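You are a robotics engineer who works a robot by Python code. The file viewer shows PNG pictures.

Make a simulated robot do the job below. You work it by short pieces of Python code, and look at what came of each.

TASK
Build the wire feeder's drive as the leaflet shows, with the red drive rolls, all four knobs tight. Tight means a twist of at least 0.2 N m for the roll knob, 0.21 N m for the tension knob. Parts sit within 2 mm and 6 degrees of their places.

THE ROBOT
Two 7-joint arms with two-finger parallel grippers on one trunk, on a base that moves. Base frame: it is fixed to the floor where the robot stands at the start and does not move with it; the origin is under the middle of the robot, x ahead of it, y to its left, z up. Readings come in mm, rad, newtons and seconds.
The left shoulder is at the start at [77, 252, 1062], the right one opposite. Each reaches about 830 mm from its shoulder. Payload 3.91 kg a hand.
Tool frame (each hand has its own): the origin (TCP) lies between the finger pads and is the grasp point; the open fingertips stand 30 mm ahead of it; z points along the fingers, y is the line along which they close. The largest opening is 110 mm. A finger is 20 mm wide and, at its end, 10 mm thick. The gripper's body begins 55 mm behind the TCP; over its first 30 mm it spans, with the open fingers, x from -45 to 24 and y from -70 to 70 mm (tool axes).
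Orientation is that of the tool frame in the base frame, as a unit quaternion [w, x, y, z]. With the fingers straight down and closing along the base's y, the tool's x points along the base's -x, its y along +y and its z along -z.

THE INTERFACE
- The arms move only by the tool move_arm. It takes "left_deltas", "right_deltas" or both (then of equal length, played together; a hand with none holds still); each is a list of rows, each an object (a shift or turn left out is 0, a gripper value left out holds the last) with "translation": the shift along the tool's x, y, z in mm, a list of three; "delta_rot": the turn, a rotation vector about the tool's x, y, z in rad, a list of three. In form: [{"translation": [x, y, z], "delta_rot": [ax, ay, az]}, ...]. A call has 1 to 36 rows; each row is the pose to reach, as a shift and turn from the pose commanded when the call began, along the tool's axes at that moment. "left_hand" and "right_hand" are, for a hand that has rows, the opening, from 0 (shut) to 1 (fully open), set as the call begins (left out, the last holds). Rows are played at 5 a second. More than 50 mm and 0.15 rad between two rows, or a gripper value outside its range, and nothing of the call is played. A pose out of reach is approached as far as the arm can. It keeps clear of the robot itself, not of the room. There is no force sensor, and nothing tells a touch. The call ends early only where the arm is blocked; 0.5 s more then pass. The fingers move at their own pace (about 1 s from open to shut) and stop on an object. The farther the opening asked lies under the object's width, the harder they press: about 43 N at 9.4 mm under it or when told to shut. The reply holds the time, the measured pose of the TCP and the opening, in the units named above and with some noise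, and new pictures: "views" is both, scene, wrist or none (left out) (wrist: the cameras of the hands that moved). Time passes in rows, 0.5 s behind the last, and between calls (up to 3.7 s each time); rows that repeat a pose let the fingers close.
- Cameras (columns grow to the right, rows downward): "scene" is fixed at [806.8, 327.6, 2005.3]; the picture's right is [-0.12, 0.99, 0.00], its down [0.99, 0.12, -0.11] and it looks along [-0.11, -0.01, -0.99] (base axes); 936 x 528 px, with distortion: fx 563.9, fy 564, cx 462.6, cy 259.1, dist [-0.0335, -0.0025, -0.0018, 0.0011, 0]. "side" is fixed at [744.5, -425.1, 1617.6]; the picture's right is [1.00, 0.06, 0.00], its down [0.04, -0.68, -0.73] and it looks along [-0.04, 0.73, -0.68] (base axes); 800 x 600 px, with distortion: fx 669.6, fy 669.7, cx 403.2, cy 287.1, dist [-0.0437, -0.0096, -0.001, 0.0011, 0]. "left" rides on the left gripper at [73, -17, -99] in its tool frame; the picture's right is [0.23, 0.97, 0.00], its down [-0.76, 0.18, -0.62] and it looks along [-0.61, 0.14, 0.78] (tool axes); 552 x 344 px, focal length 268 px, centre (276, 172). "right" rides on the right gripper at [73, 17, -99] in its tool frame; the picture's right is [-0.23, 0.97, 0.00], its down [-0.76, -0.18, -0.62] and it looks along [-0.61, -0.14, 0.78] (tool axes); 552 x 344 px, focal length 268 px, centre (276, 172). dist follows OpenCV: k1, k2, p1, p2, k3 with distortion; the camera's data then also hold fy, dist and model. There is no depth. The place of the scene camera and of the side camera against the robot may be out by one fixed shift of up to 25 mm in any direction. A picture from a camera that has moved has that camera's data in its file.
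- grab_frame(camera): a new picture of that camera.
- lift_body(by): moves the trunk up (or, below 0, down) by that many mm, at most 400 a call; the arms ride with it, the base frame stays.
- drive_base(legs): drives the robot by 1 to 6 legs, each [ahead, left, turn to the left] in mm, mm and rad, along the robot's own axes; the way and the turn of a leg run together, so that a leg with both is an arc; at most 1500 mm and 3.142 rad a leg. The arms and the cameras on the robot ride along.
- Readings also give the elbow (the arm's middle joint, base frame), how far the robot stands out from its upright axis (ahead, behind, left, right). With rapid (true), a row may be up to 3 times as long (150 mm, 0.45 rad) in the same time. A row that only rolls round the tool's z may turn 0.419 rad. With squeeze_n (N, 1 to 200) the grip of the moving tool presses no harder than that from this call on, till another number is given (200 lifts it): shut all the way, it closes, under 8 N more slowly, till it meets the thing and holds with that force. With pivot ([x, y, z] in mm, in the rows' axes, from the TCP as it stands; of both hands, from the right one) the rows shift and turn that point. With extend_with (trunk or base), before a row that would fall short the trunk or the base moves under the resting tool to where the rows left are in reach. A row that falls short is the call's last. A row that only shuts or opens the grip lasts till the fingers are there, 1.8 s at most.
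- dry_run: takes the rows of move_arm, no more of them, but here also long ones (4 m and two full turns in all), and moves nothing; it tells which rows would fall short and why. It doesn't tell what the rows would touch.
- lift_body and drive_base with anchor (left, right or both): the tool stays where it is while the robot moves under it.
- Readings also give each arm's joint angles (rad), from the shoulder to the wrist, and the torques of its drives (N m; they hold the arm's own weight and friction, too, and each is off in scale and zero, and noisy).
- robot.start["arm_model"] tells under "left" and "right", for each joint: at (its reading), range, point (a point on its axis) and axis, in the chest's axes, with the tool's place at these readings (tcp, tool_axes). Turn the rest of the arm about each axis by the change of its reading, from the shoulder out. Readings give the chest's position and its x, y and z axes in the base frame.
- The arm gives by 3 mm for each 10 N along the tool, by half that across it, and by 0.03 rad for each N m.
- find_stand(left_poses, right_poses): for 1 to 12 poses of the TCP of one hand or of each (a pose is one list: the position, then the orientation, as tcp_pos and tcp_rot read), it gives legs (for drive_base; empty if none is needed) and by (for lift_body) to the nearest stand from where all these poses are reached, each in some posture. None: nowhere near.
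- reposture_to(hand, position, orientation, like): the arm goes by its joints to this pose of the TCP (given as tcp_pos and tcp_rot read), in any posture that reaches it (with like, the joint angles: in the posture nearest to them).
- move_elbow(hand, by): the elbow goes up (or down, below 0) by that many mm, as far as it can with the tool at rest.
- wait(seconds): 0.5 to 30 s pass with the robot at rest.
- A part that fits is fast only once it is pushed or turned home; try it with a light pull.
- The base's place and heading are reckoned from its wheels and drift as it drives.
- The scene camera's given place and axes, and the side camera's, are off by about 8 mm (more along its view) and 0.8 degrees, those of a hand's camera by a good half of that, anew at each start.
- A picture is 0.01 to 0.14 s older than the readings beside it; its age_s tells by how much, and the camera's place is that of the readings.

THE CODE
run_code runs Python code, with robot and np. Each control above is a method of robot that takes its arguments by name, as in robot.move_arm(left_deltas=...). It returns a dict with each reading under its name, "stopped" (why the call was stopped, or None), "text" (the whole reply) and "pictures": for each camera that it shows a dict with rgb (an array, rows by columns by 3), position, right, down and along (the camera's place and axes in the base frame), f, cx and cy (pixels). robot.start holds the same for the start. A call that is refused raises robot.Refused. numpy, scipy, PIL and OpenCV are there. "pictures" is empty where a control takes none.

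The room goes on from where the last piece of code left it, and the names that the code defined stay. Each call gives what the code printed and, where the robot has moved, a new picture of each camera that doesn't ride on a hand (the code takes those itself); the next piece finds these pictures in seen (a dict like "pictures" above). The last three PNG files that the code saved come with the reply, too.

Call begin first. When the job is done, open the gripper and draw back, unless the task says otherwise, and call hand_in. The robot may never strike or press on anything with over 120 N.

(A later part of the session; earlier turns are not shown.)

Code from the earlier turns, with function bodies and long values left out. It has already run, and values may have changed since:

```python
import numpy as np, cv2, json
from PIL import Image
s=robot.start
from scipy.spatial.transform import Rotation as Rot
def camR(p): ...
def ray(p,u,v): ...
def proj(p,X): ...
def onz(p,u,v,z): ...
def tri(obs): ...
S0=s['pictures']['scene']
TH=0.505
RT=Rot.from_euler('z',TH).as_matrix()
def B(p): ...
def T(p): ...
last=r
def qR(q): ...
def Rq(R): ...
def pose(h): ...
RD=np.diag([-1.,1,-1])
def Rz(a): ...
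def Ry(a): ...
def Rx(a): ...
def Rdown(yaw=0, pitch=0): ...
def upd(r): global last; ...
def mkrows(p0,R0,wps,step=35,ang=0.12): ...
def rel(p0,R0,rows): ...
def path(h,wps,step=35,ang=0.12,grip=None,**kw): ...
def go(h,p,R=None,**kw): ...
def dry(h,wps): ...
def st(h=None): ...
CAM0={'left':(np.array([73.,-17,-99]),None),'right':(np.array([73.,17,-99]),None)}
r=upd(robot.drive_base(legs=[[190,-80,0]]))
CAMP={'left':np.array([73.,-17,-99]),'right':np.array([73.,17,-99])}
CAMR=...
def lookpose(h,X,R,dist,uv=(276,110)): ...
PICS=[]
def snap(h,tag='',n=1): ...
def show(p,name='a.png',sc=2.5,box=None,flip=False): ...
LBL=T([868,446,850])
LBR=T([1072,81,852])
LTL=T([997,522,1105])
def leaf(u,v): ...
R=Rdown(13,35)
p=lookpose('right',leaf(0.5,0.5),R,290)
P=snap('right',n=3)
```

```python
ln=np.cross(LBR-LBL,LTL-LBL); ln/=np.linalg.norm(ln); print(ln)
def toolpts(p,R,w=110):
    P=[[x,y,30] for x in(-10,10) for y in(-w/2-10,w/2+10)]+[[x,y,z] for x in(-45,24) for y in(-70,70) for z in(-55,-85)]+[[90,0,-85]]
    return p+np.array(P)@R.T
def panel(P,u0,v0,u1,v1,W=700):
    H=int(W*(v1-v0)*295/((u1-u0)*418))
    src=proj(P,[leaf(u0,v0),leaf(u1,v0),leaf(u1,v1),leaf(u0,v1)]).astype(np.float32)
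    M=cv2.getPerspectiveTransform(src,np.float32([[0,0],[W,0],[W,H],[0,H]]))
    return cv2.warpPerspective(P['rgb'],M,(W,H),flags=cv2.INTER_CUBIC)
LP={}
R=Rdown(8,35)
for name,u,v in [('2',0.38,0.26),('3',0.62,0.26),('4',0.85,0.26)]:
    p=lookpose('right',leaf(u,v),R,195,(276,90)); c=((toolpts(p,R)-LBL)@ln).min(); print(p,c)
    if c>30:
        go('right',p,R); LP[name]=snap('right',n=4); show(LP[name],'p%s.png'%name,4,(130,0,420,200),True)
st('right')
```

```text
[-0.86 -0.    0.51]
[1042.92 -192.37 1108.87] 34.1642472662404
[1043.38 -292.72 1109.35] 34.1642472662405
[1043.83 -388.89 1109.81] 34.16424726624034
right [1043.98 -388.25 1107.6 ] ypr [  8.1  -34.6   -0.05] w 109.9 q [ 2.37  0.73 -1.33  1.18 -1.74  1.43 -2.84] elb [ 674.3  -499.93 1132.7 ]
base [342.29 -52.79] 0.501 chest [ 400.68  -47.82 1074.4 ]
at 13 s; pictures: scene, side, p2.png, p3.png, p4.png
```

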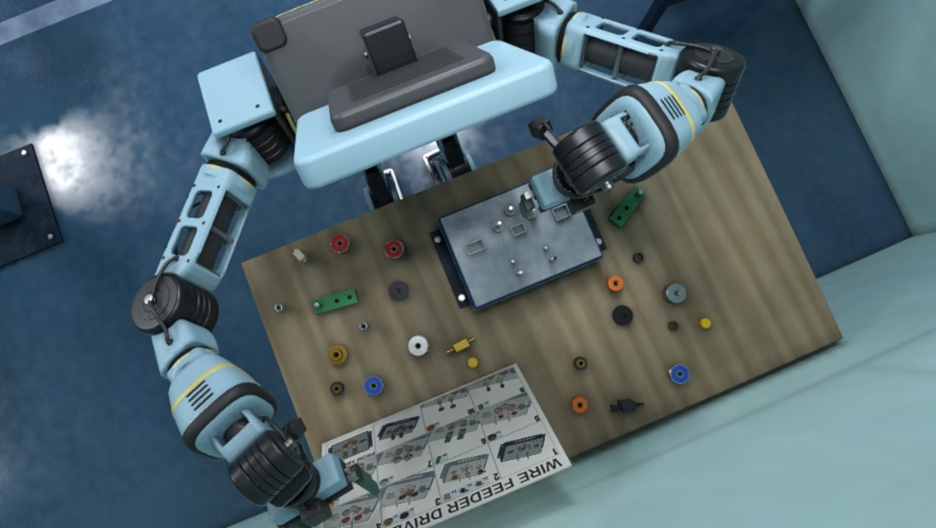

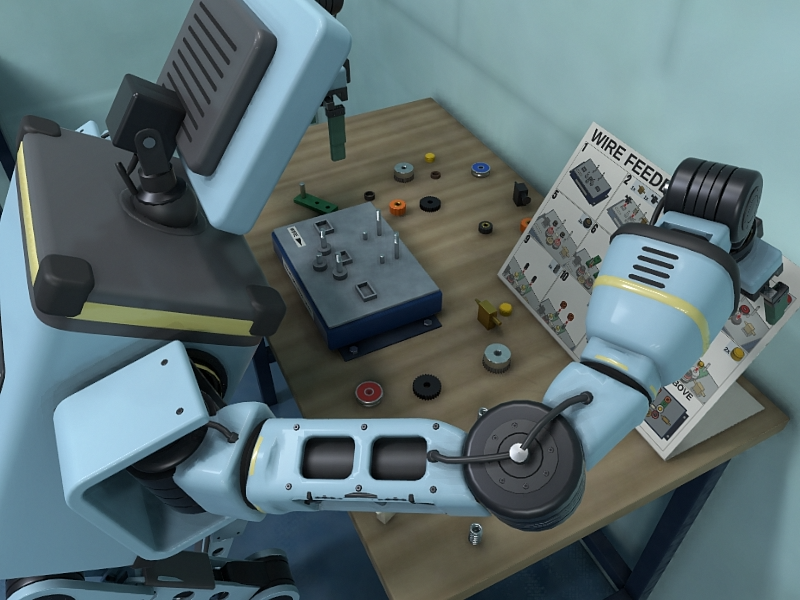

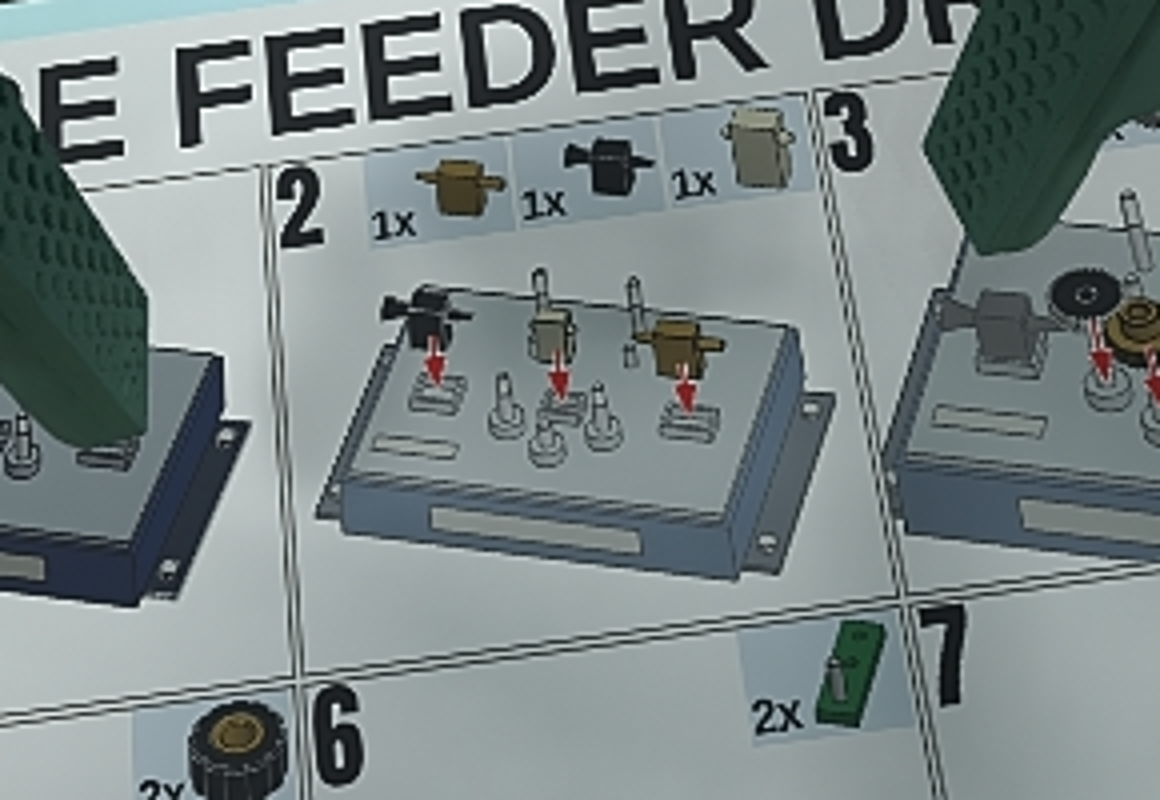

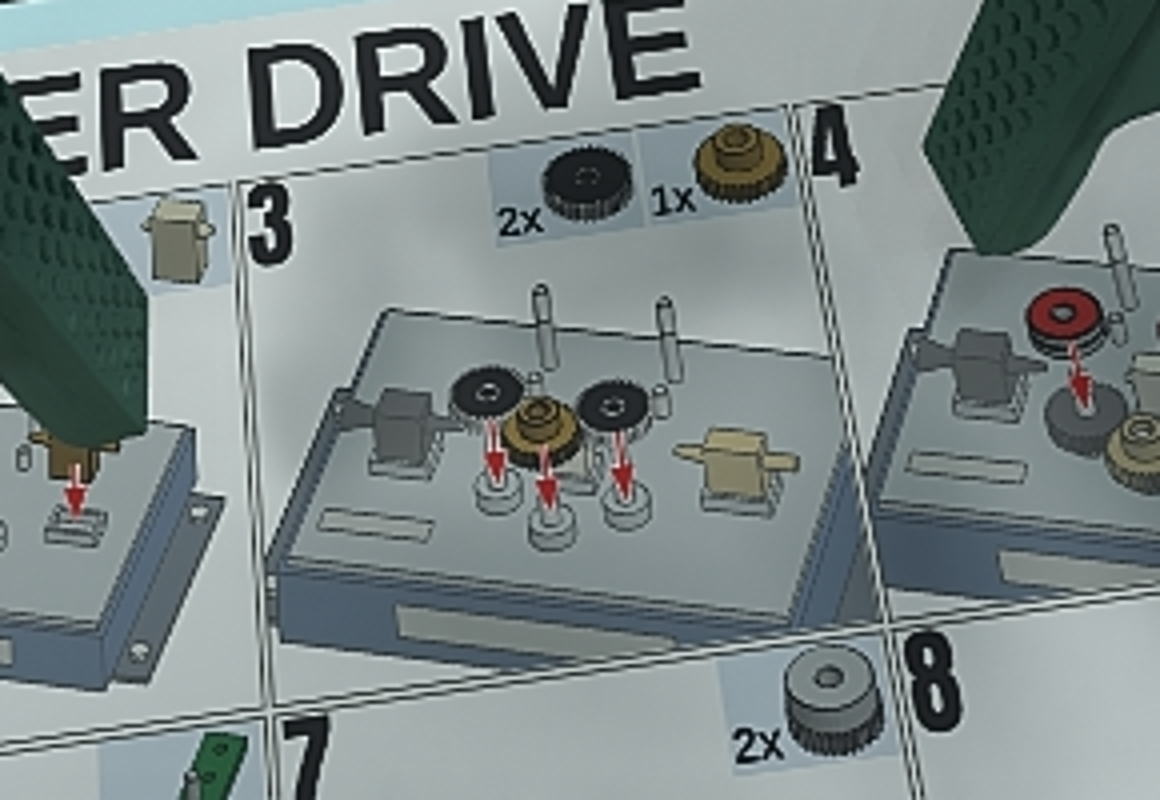

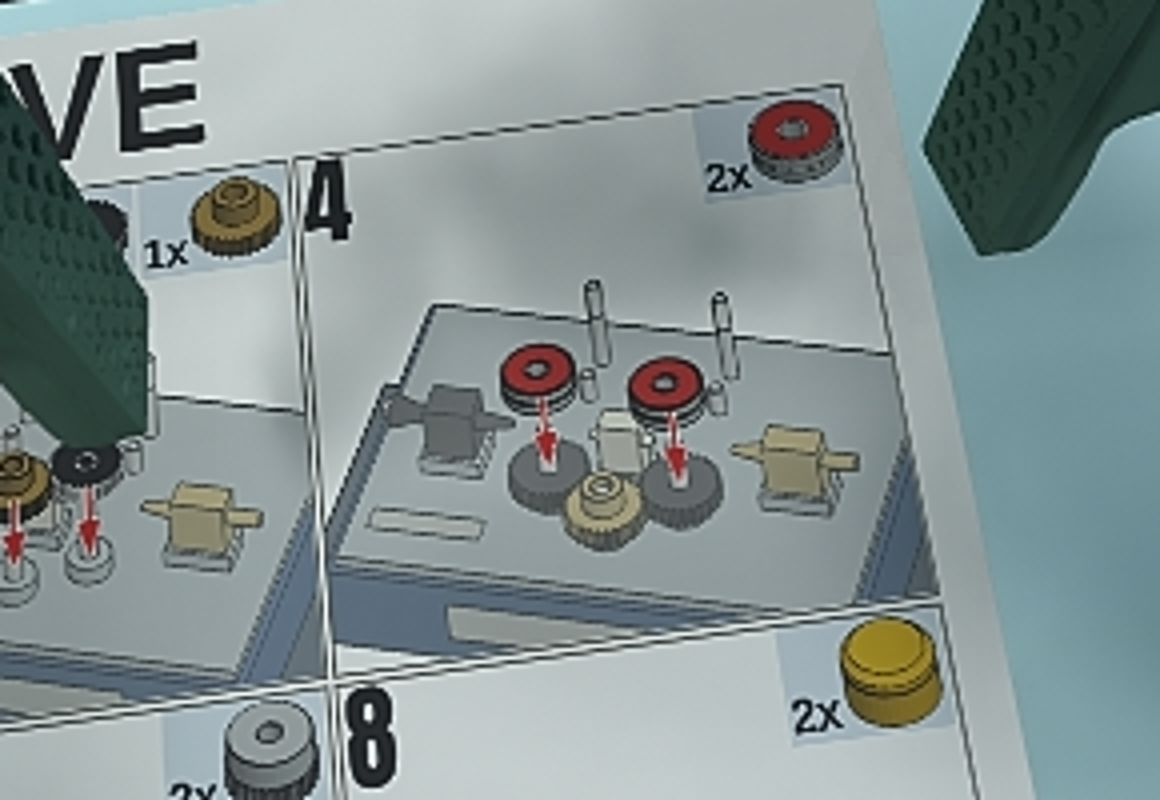

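```python
for name,u,v in [('8',0.85,0.55),('7',0.62,0.55),('6',0.38,0.55),('5',0.15,0.55)]:
    p=lookpose('right',leaf(u,v),R,195,(276,90)); c=((toolpts(p,R)-LBL)@ln).min()
    if c>30:
        go('right',p,R); LP[name]=snap('right',n=4)
def crop(P,box=(170,10,390,180),sc=4): return np.array(Image.fromarray(P['rgb']).crop(box).resize(((box[2]-box[0])*sc,(box[3]-box[1])*sc),Image.BICUBIC).rotate(180))
Image.fromarray(np.hstack([crop(LP['5']),crop(LP['6'])])).save('a.png')
Image.fromarray(np.hstack([crop(LP['7']),crop(LP['8'])])).save('b.png')
st('right')
```

```text
right [1001.81  -96.19 1037.2 ] ypr [  7.86 -35.06   0.37] w 109.9 q [ 2.29  0.3  -1.41  1.4  -1.96  1.44 -2.17] elb [ 739.95 -371.46 1117.1 ]
base [342.2  -52.74] 0.501 chest [ 399.99  -48.24 1074.3 ]
at 17 s; pictures: scene, side, a.png, b.png
```

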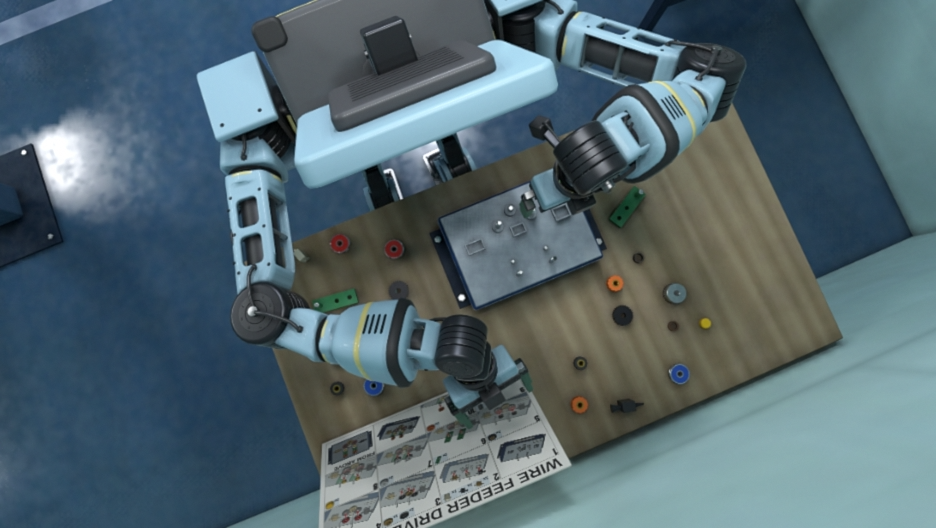

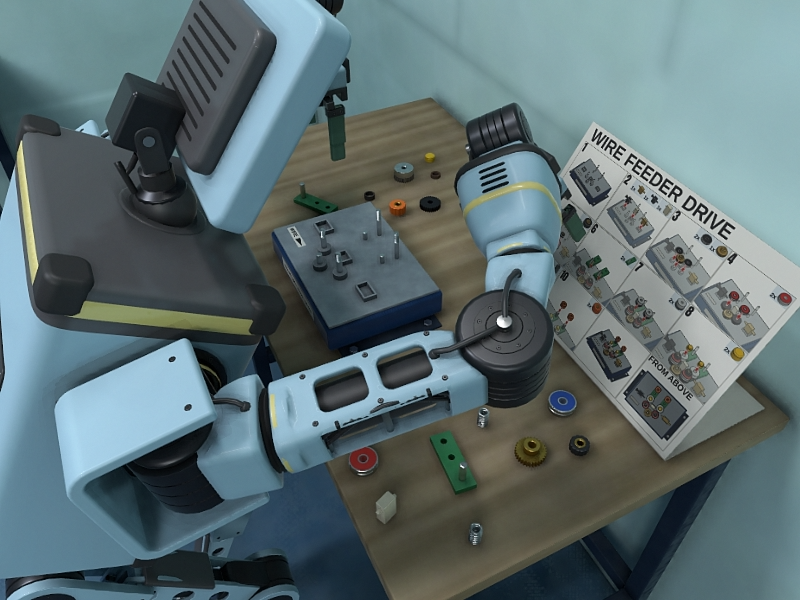

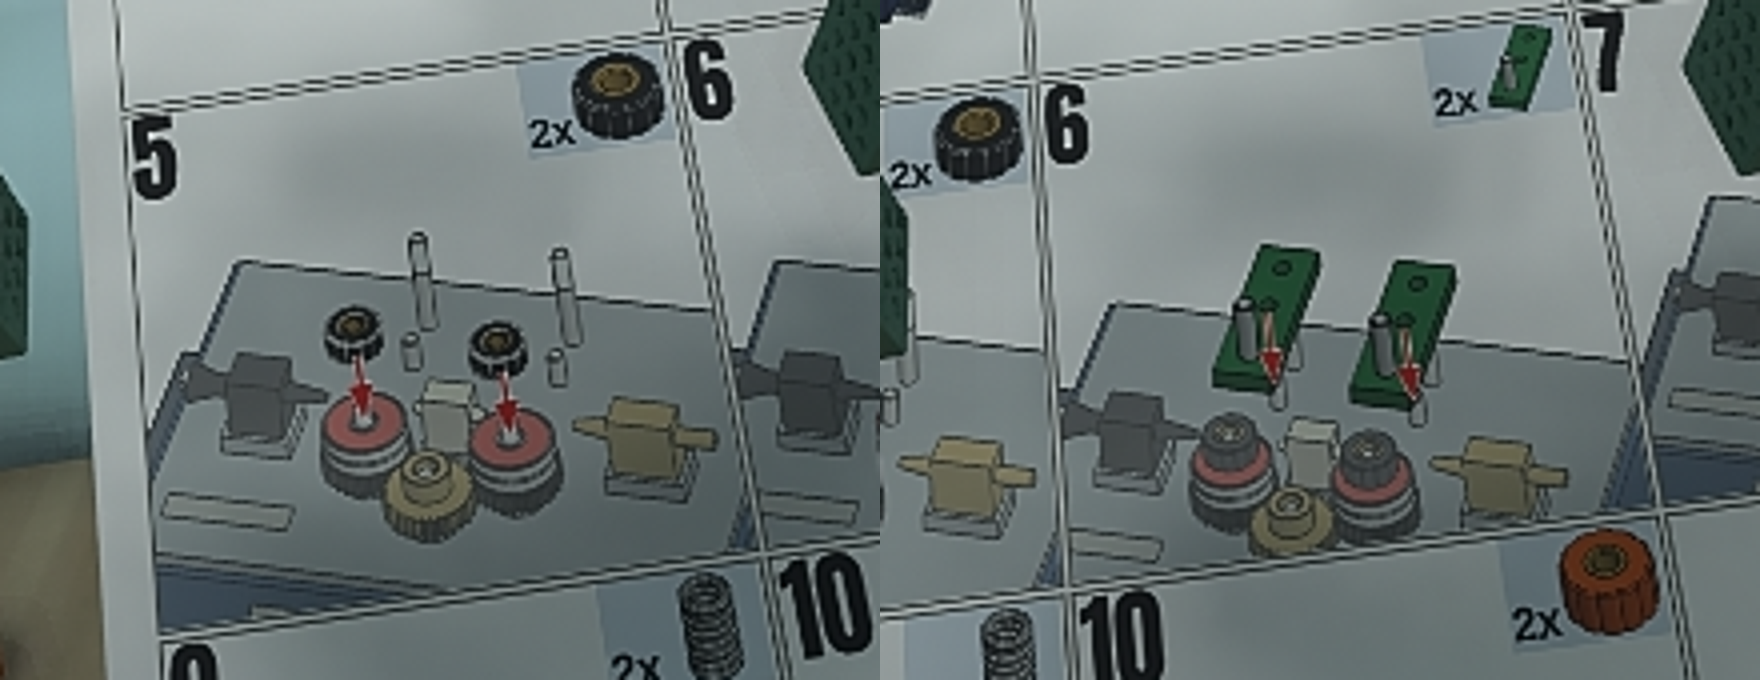

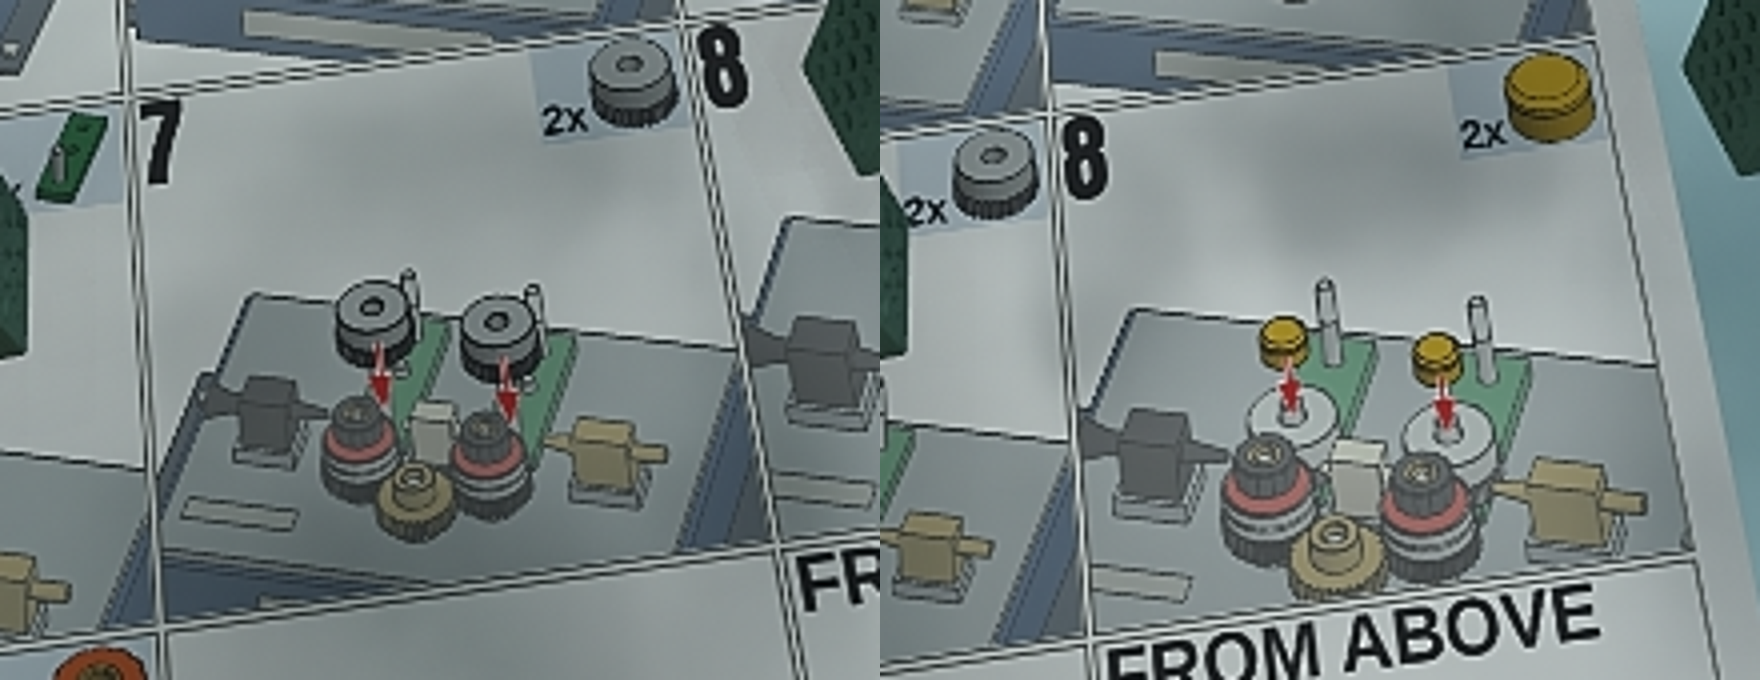

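```python
for name,u,v in [('9',0.15,0.84),('10',0.38,0.84),('11',0.62,0.84),('12',0.85,0.84)]:
    p=lookpose('right',leaf(u,v),R,195,(276,90)); c=((toolpts(p,R)-LBL)@ln).min(); print(toolpts(p,R)[:,2].min())
    if c>30:
        go('right',p,R); LP[name]=snap('right',n=4)
Image.fromarray(np.hstack([crop(LP['9']),crop(LP['10'])])).save('a.png')
Image.fromarray(crop(LP['11'],sc=6)).save('b.png')
Image.fromarray(crop(LP['12'],sc=6)).save('c.png')
st('right')
```

```text
930.1971129554479
930.6571129554479
931.137112955448
931.597112955448
right [ 956.59 -387.59  961.2 ] ypr [  7.74 -35.08   0.02] w 109.9 q [ 2.15  1.08 -1.45  1.79 -1.87  1.2  -2.52] elb [ 600.18 -579.85 1077.6 ]
base [342.29 -52.79] 0.501 chest [ 399.61  -49.97 1076.6 ]
at 21 s; pictures: scene, side, a.png, b.png, c.png
```

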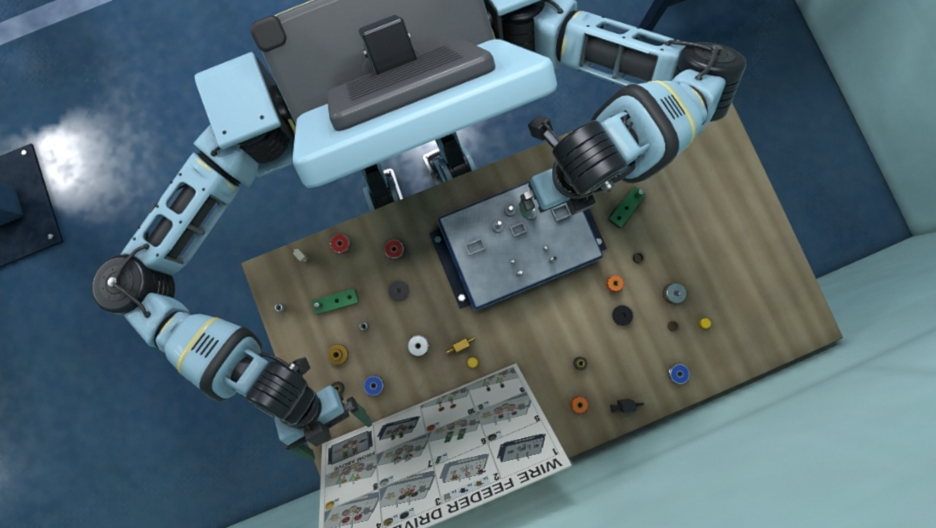

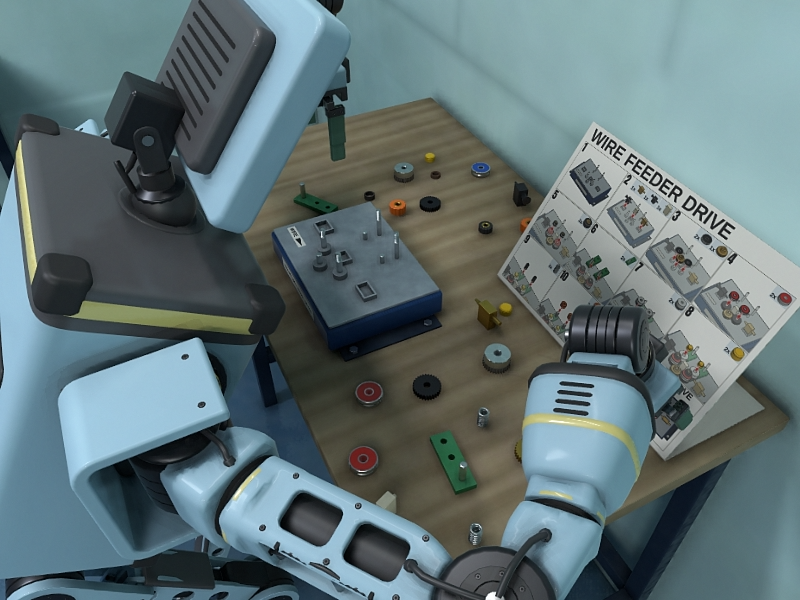

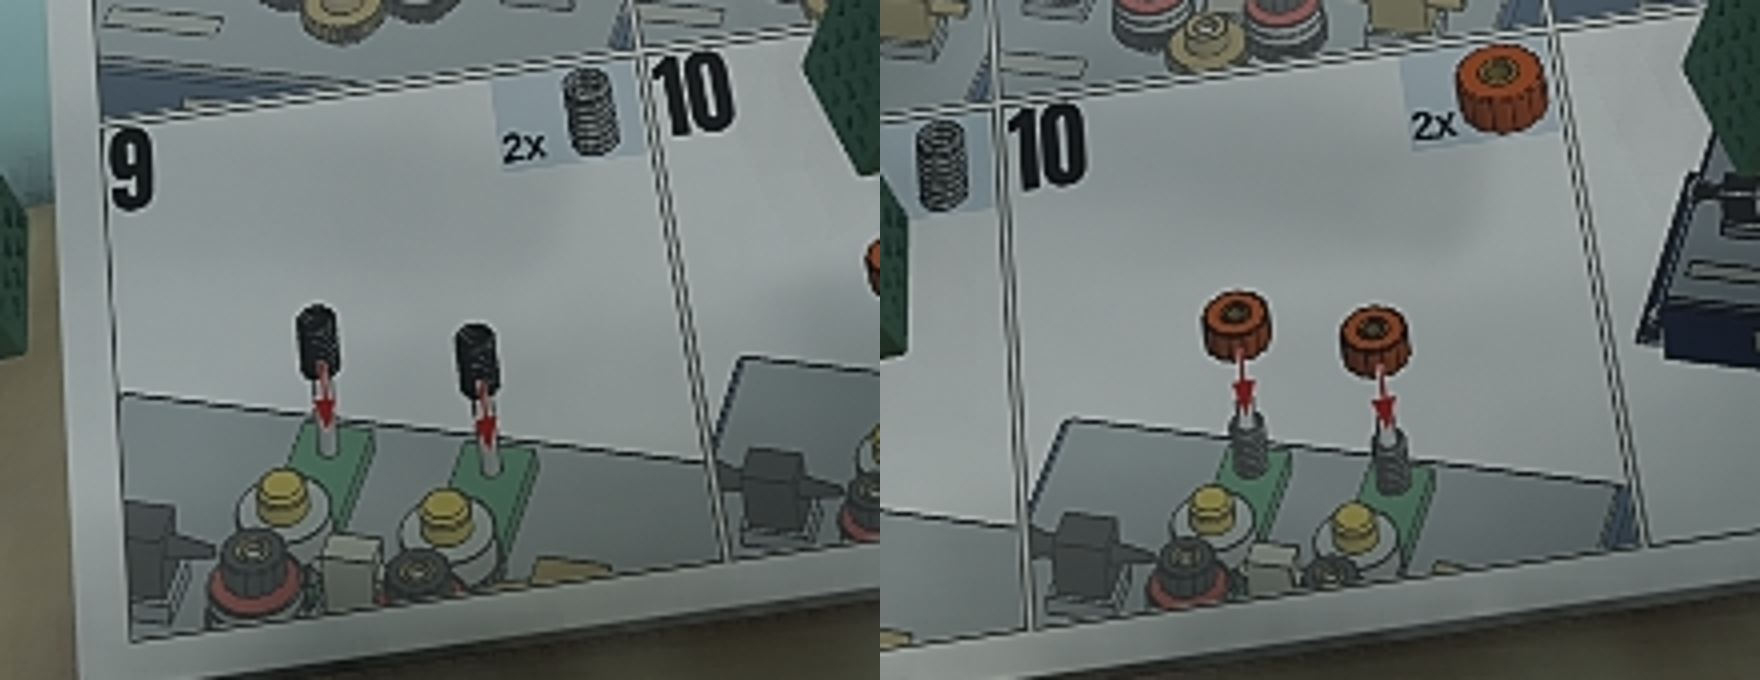

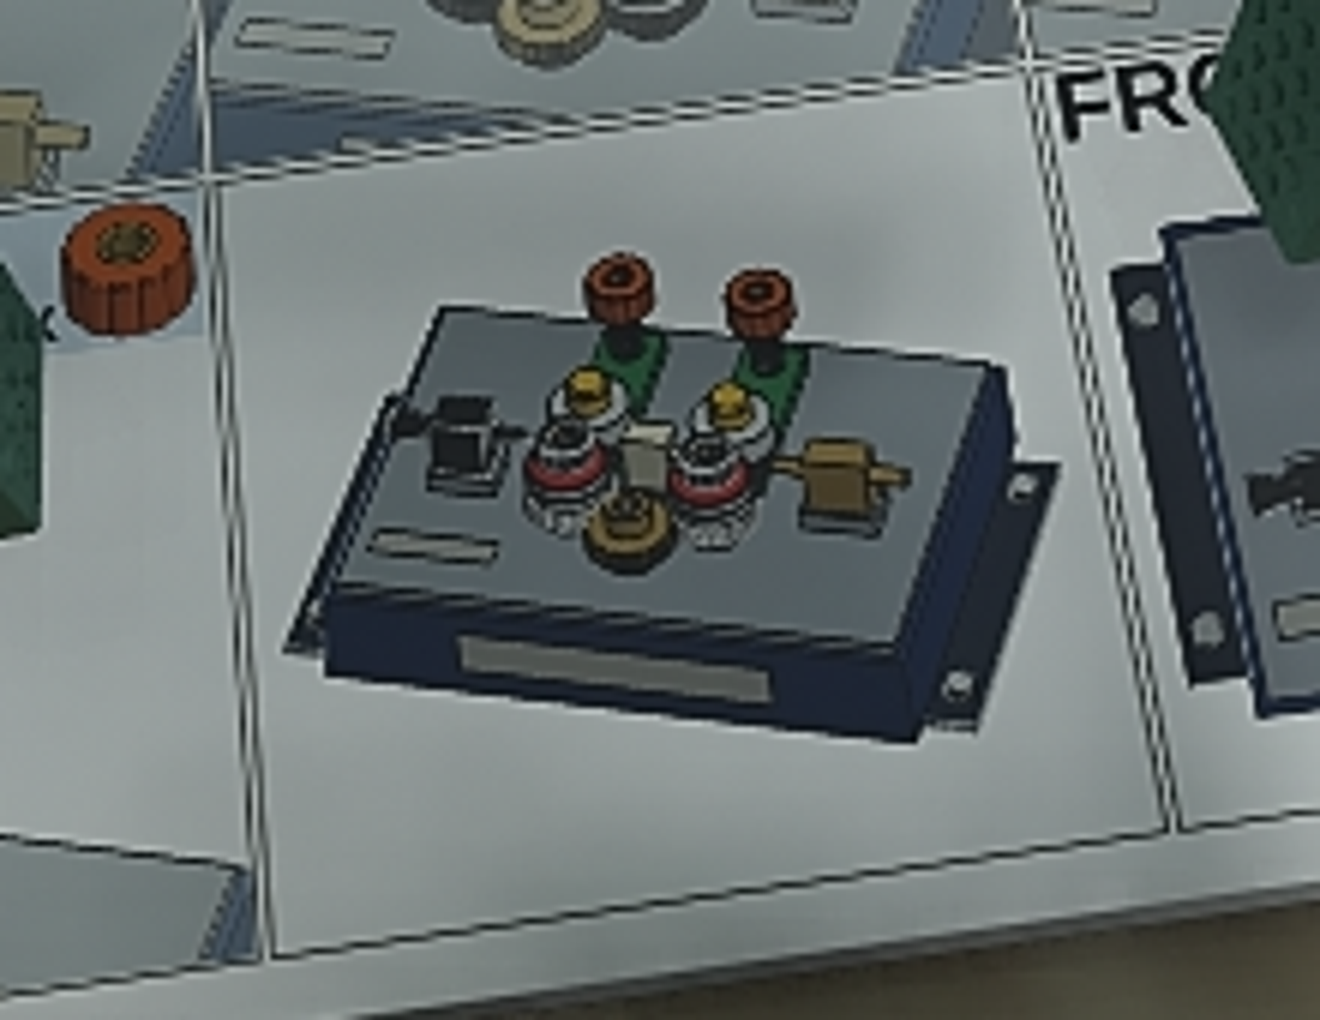

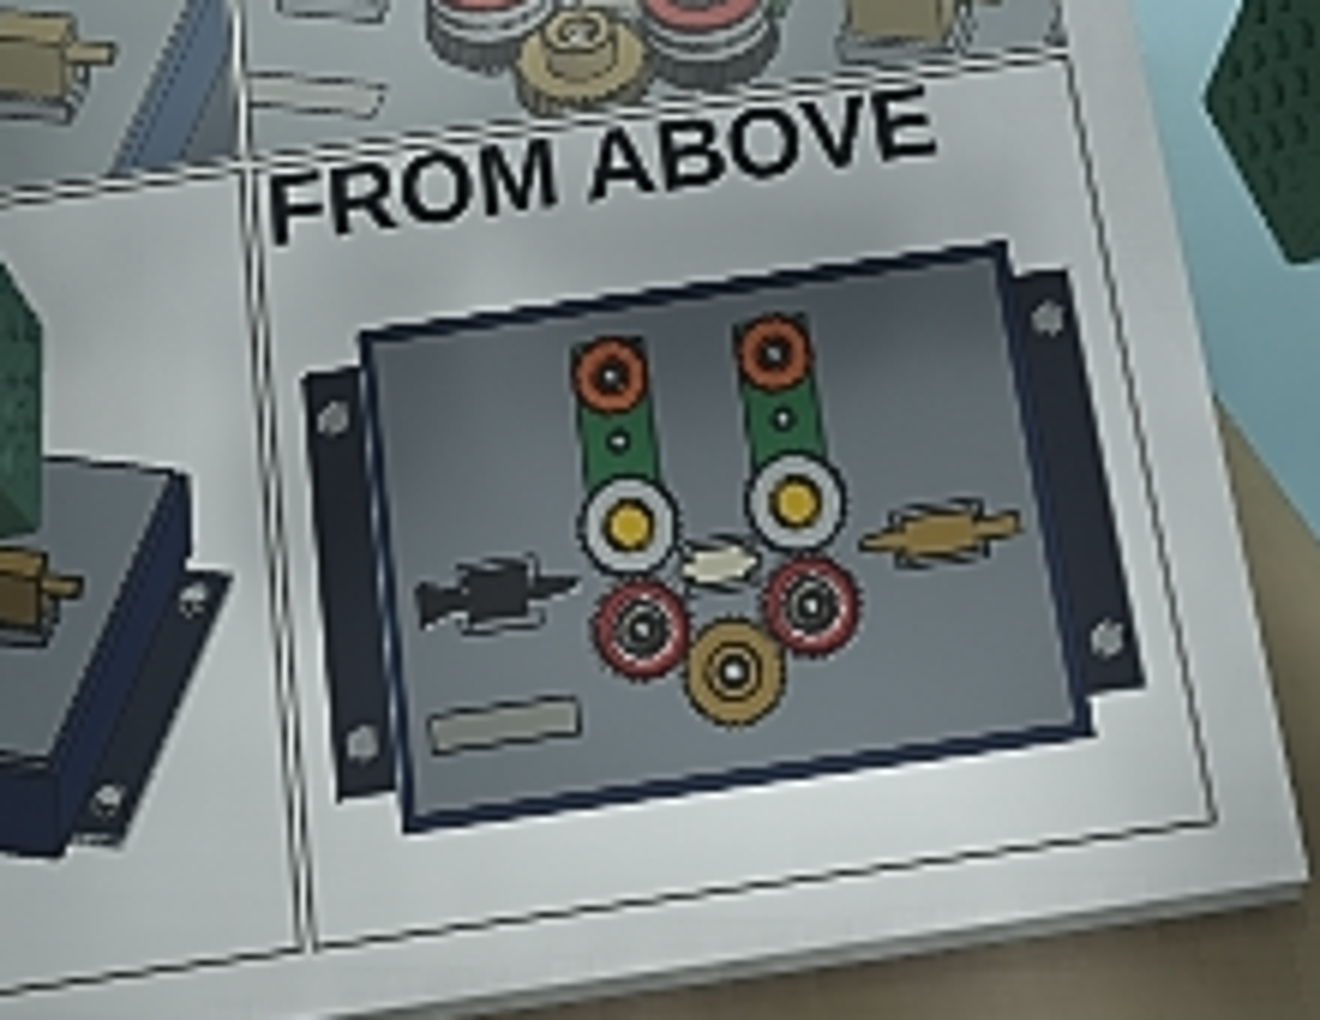

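```python
go('right',[800,-300,1060],Rdown(0,0)); go('left',[760,300,1080],Rdown(0,0)); st()
def SC(u,v,z=845): return T(onz(S0,u,v,z))
parts={'white':(299,256),'red1':(339.5,243),'red2':(394,249),'spr1':(279,307),'spr2':(363.5,326),'arm1':(335,301),'gear1':(399,291),'pinion':(337,355),'knob1':(337,388),'blue1':(373.5,386),'press1':(418,346),'outlet':(461,345),'cap1':(472.5,362.5),
'arm2':(627,207),'ring1':(638,258),'ten1':(615.5,283),'gear2':(623,315),'press2':(675,293),'ring2':(673,326.5),'cap2':(705.5,323),'knob2':(580,363),'blue2':(680,374),'ten2':(580,405),'inlet':(628,406)}
for k,v in parts.items(): print(k,SC(*v))
def ps(p,R): return B(p).tolist()+Rq(RT@R)
f=robot.find_stand(left_poses=[ps(list(SC(*parts[k])[:2])+[862],Rdown()) for k in('inlet','ten2','cap2','arm2')]+[ps([690,77,920],Rdown())],right_poses=[ps([690,77,920],Rdown()),ps([600,-380,862],Rdown())])
print(f['text'])
```

```text
left [ 760.29  300.7  1079.4 ] ypr [ 0.03 -0.08 -0.14] w 109.9 q [ 2.53  1.16 -1.42  1.95  1.94 -1.98  0.88] elb [ 565.11  496.01 1134.7 ]
right [ 798.67 -302.23 1062.3 ] ypr [ 0.39  0.28 -0.16] w 109.9 q [ 2.49  0.9  -1.46  1.89 -1.22  1.87 -2.09] elb [ 632.17 -542.24 1152.7 ]
base [342.2  -52.74] 0.501 chest [ 400.29  -48.52 1078.5 ]
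white [ 613.36 -368.48  845.  ]
red1 [ 619.79 -280.44  845.  ]
red2 [ 674.35 -179.81  845.  ]
spr1 [ 696.85 -443.98  845.  ]
spr2 [ 798.65 -295.96  845.  ]
arm1 [ 728.85 -332.01  845.  ]
gear1 [ 759.36 -202.14  845.  ]
pinion [ 833.17 -367.55  845.  ]
knob1 [ 895.12 -391.37  845.  ]
blue1 [ 919.15 -321.03  845.  ]
press1 [ 878.35 -207.44  845.  ]
outlet [ 909.51 -125.44  845.  ]
cap1 [ 951.01 -117.12  845.  ]
arm2 [776.13 304.37 845.  ]
ring1 [883.07 281.91 845.  ]
ten1 [912.86 217.55 845.  ]
gear2 [978.99 205.35 845.  ]
press2 [978.64 323.45 845.  ]
ring2 [1039.79  291.28  845.  ]
cap2 [1059.    356.56  845.  ]
knob2 [1034.8    84.91  845.  ]
blue2 [1133.18  265.07  845.  ]
ten2 [1112.03   51.69  845.  ]
inlet [1151.06  140.91  845.  ]
legs: None
by: None
at 24 s; pictures: scene, side
```

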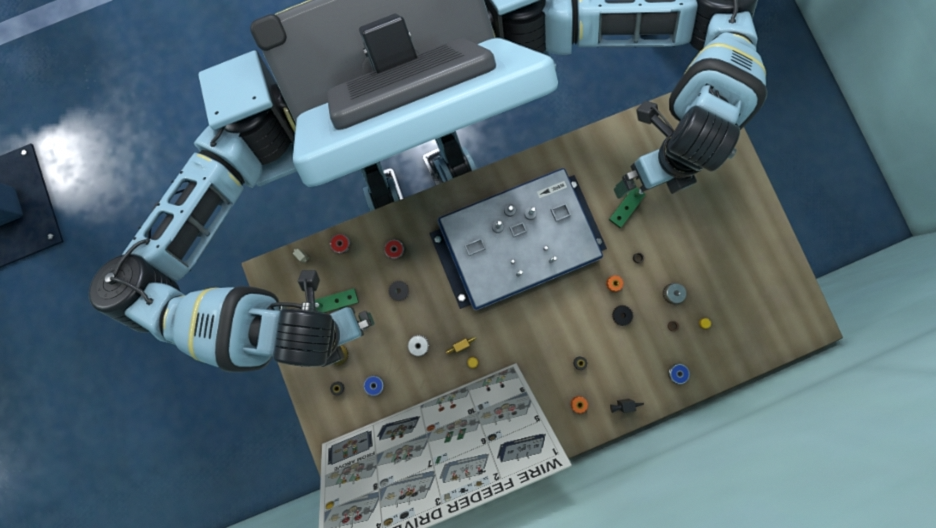

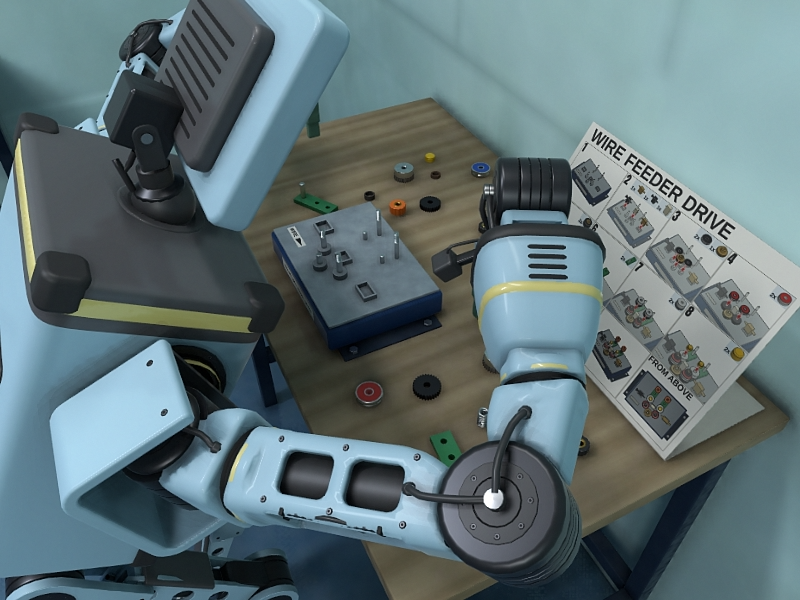

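```python
r=upd(robot.drive_base(legs=[[0,60,0]])); st()
for h in('left','right'):
    for a in (690,820):
        for yaw in (0,90,-90):
            print(h,a,yaw,dry(h,[([a,77,1000],Rdown(yaw)),([a,77,920],Rdown(yaw))]))
print(dry('left',[([1150,140,940],Rdown()),([1150,140,865],Rdown())]))
print(dry('left',[([1060,356,940],Rdown()),([1060,356,865],Rdown())]))
print(dry('right',[([613,-368,940],Rdown()),([613,-368,865],Rdown())]))
```

```text
left [ 759.62  360.26 1079.6 ] ypr [ 0.14  0.03 -0.11] w 109.9 q [ 2.53  1.16 -1.42  1.95  1.94 -1.99  0.89] elb [ 562.89  557.91 1133.7 ]
right [ 798.46 -241.44 1062.  ] ypr [ 0.61  0.28 -0.16] w 109.9 q [ 2.49  0.9  -1.46  1.89 -1.22  1.87 -2.09] elb [ 633.92 -480.58 1153.1 ]
base [341.46  11.65] 0.505 chest [ 399.15   11.41 1077.4 ]
left 690 0 every row is in reach
left 690 90 left hand would fall short: row 4, 5 (row 4: joint 1, 7 at its end (1 is at the shoulder); short by 5.0 mm and 0.017 rad; another posture of the arm reaches the last pose; with extend_with the robot looks for a place from which the rows are in reach)
left 690 -90 every row is in reach
left 820 0 every row is in reach
left 820 90 every row is in reach
left 820 -90 every row is in reach
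right 690 0 every row is in reach
right 690 90 every row is in reach
right 690 -90 every row is in reach
right 820 0 every row is in reach
right 820 90 right hand would fall short: row 4, 5 (row 4: joint 7 at its end (1 is at the shoulder); short by 54.0 mm and 0.262 rad; another posture of the arm reaches the last pose; with extend_with the robot looks for a place from which the rows are in reach)
right 820 -90 every row is in reach
left hand would fall short: row 4, 5 (row 4: the arm is stretched; short by 121.0 mm and 0.0 rad; no clear posture reaches the last pose from here; it does with the base 200.0 mm ahead and 0.0 to the left; with extend_with the robot looks for a place from which the rows are in reach)
left hand would fall short: row 3, 4 (row 3: the arm is stretched; short by 10.0 mm and 0.0 rad; the last pose is in reach with the trunk moved by -50.0 mm; with extend_with the robot looks for a place from which the rows are in reach)
right hand would fall short: row 2, 3 (row 2: joint 4 at its end (1 is at the shoulder); short by 22.0 mm and 0.0 rad; the last pose is in reach with the trunk moved by 100.0 mm; with extend_with the robot looks for a place from which the rows are in reach)
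at 26 s; pictures: scene, side
```

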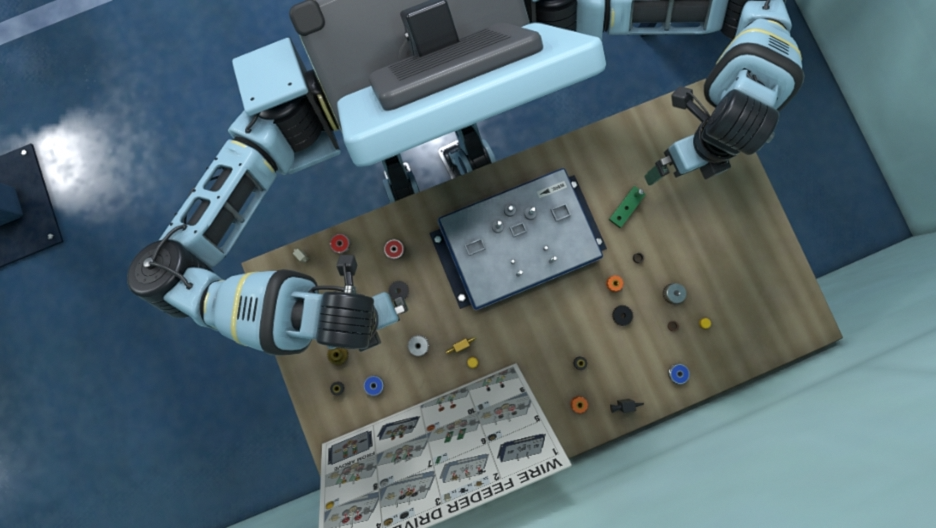

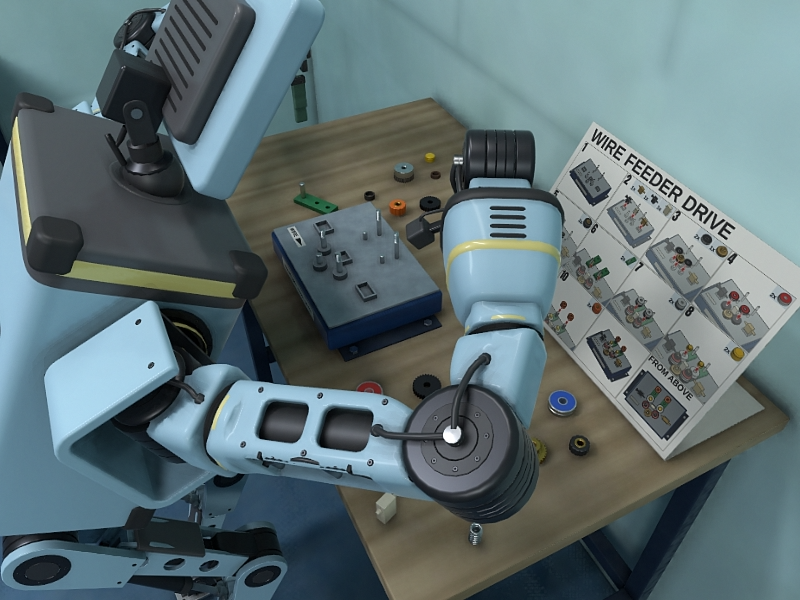

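```python
def settle(t=0.5): return upd(robot.wait(seconds=t))
FC=np.array([740,77,890.])
R=Rdown(0,0); p=lookpose('right',FC,R,270,(276,85)); print(p)
go('right',p,R); settle(); st('right')
P=snap('right','cal',n=3); show(P,flip=True)
```

```text
[ 720.7    81.59 1043.82]
right [ 721.89   81.18 1043.4 ] ypr [0.14 0.22 0.06] w 109.9 q [ 2.53  0.05 -1.47  1.68 -1.16  1.64 -1.48] elb [ 723.3  -228.57 1202.  ]
base [341.47  11.88] 0.505 chest [ 399.75   11.88 1076.9 ]
at 29 s; pictures: scene, side, a.png
```

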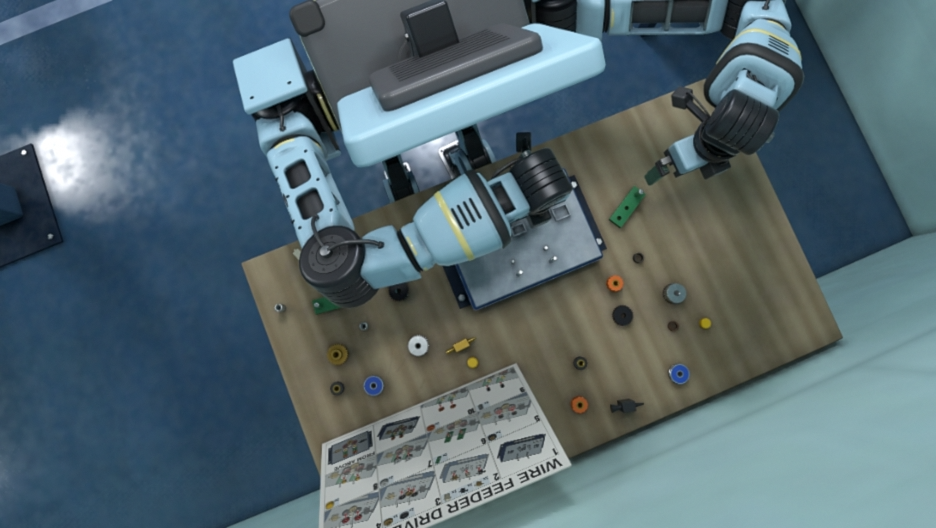

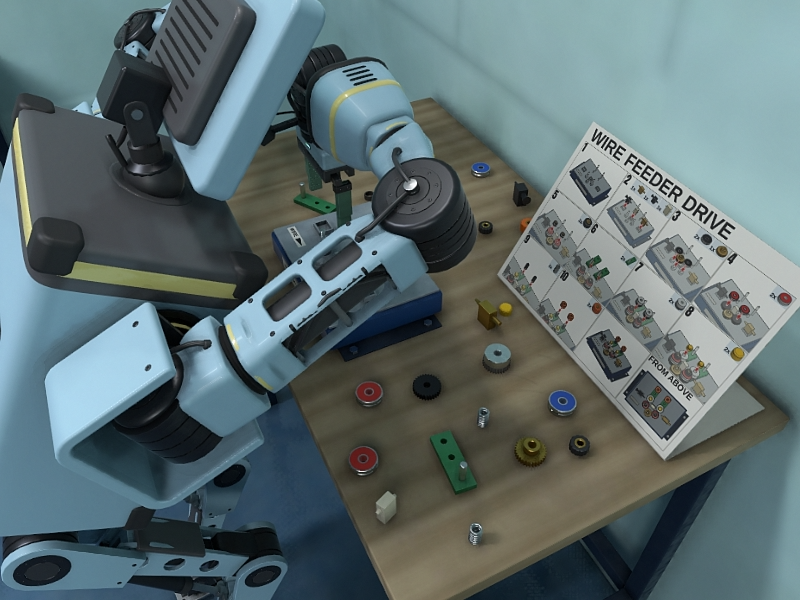

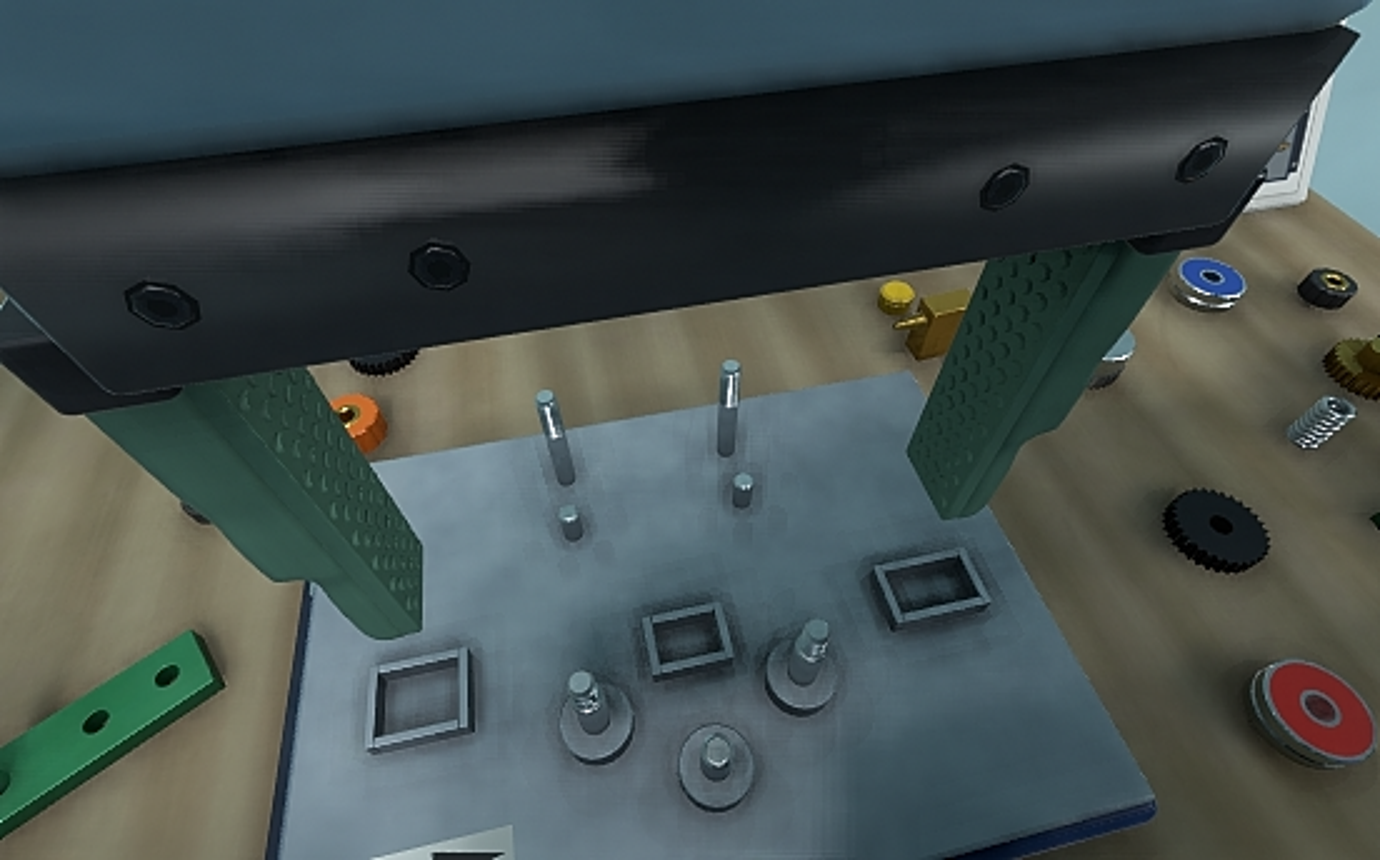

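```python
def snap(h,tag='',n=2,wait=True):
    if wait: settle()
    ims=[]
    for i in range(n):
        p=robot.grab_frame(camera=h)['pictures'][h]; ims.append(p['rgb'].astype(np.float32))
    p=dict(p); p['rgb']=np.clip(np.mean(ims,0)+0.5,0,255).astype(np.uint8); p['hand']=h; p['tag']=tag; p['base']=list(last['robot x, y, heading']); p['w']=last.get(h+'_gripper_width')
    for k in('position','right','down','along'): p[k]=T(p[k])
    p['tcp'],p['R']=pose(h); p['read']={k:v for k,v in last.items() if k not in('pictures','text')}
    p['id']=len(PICS); PICS.append(p); return p
def camrel(P): 
    return P['R'].T@(P['position']-P['tcp']), np.degrees(Rot.from_matrix(CAMR[P['hand']].T@P['R'].T@camR(P)).as_rotvec())
calR=[]
views=[(0,0,0,(740,77),250),(0,-20,0,(730,77),240),(35,-10,0,(730,77),240),(70,-10,0,(720,77),240),(-35,-10,0,(730,77),240),(-75,-10,0,(730,77),240),(-110,-10,0,(730,77),240),(-75,10,0,(730,77),270),(0,15,0,(730,77),270),(0,-10,0,(690,130),210),(0,-10,0,(700,0),210)]
for yaw,pit,_,c,d in views:
    R=Rdown(yaw,pit); p=lookpose('right',[c[0],c[1],890],R,d,(276,90))
    zmin=toolpts(p,R)[:,2].min(); t=dry('right',[(p,R)])
    if zmin<970 and c[0]>710 or zmin<955 or 'every' not in t: print('skip',yaw,pit,zmin,t); continue
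    go('right',p,R); P=snap('right','cal'); calR.append(P); print(P['id'],yaw,pit,P['tcp'],P['tcp']-p,*camrel(P))
def sheet(Ps,name='a.png',cols=3,box=(0,0,552,240),sc=1.0,ims=None):
    ims=[np.array(Image.fromarray(x).crop(box).resize((int((box[2]-box[0])*sc),int((box[3]-box[1])*sc)),Image.BICUBIC)) for x in (ims or [P['rgb'] for P in Ps])]
    while len(ims)%cols: ims.append(ims[0]*0)
    Image.fromarray(np.vstack([np.hstack(ims[i:i+cols]) for i in range(0,len(ims),cols)])).save(name)
sheet(calR)
```

```text
13 0 0 [ 723.25   79.51 1025.8 ] [-0.43 -1.38  2.23] [ 73.99  18.77 -97.71] [-0.03  0.07  0.06]
14 0 -20 [ 762.27   82.51 1010.8 ] [ 1.75  2.45 -0.33] [ 73.66  16.17 -97.75] [-0.08  0.02 -0.06]
15 35 -10 [ 731.77   84.17 1013.1 ] [-3.87 -0.5  -1.49] [ 71.91  16.43 -98.84] [0.12 0.09 0.12]
16 70 -10 [ 721.81   85.79 1015.7 ] [ 1.59 -0.73  1.11] [ 71.54  15.73 -97.74] [ 0.08 -0.1   0.15]
17 -35 -10 [ 740.42   74.82 1012.7 ] [ 1.28  0.49 -1.89] [ 73.26  17.44 -99.8 ] [-0.05  0.13 -0.02]
18 -75 -10 [ 736.25   70.38 1016.7 ] [0.97 1.3  2.11] [ 73.64  14.26 -98.01] [ 0.34  0.16 -0.02]
19 -110 -10 [ 727.2    66.82 1014.2 ] [-2.59 -0.66 -0.39] [ 73.8   15.57 -98.57] [-0.02  0.04  0.01]
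20 -75 10 [ 721.81  127.96 1034.8 ] [-0.74  1.67 -0.98] [ 72.6   18.86 -97.04] [ 0.08  0.01 -0.03]
skip 0 15 999.3450590194587 right hand would fall short: row 4 (row 4: the arm would meet the robot's body; short by 12.0 mm and 0.227 rad; the last pose is in reach with the trunk moved by 50.0 mm; with extend_with the robot looks for a place from which the rows are in reach)
skip 0 -10 953.9631206853991 every row is in reach
skip 0 -10 953.9631206853991 every row is in reach
at 47 s; pictures: scene, side, a.png
```

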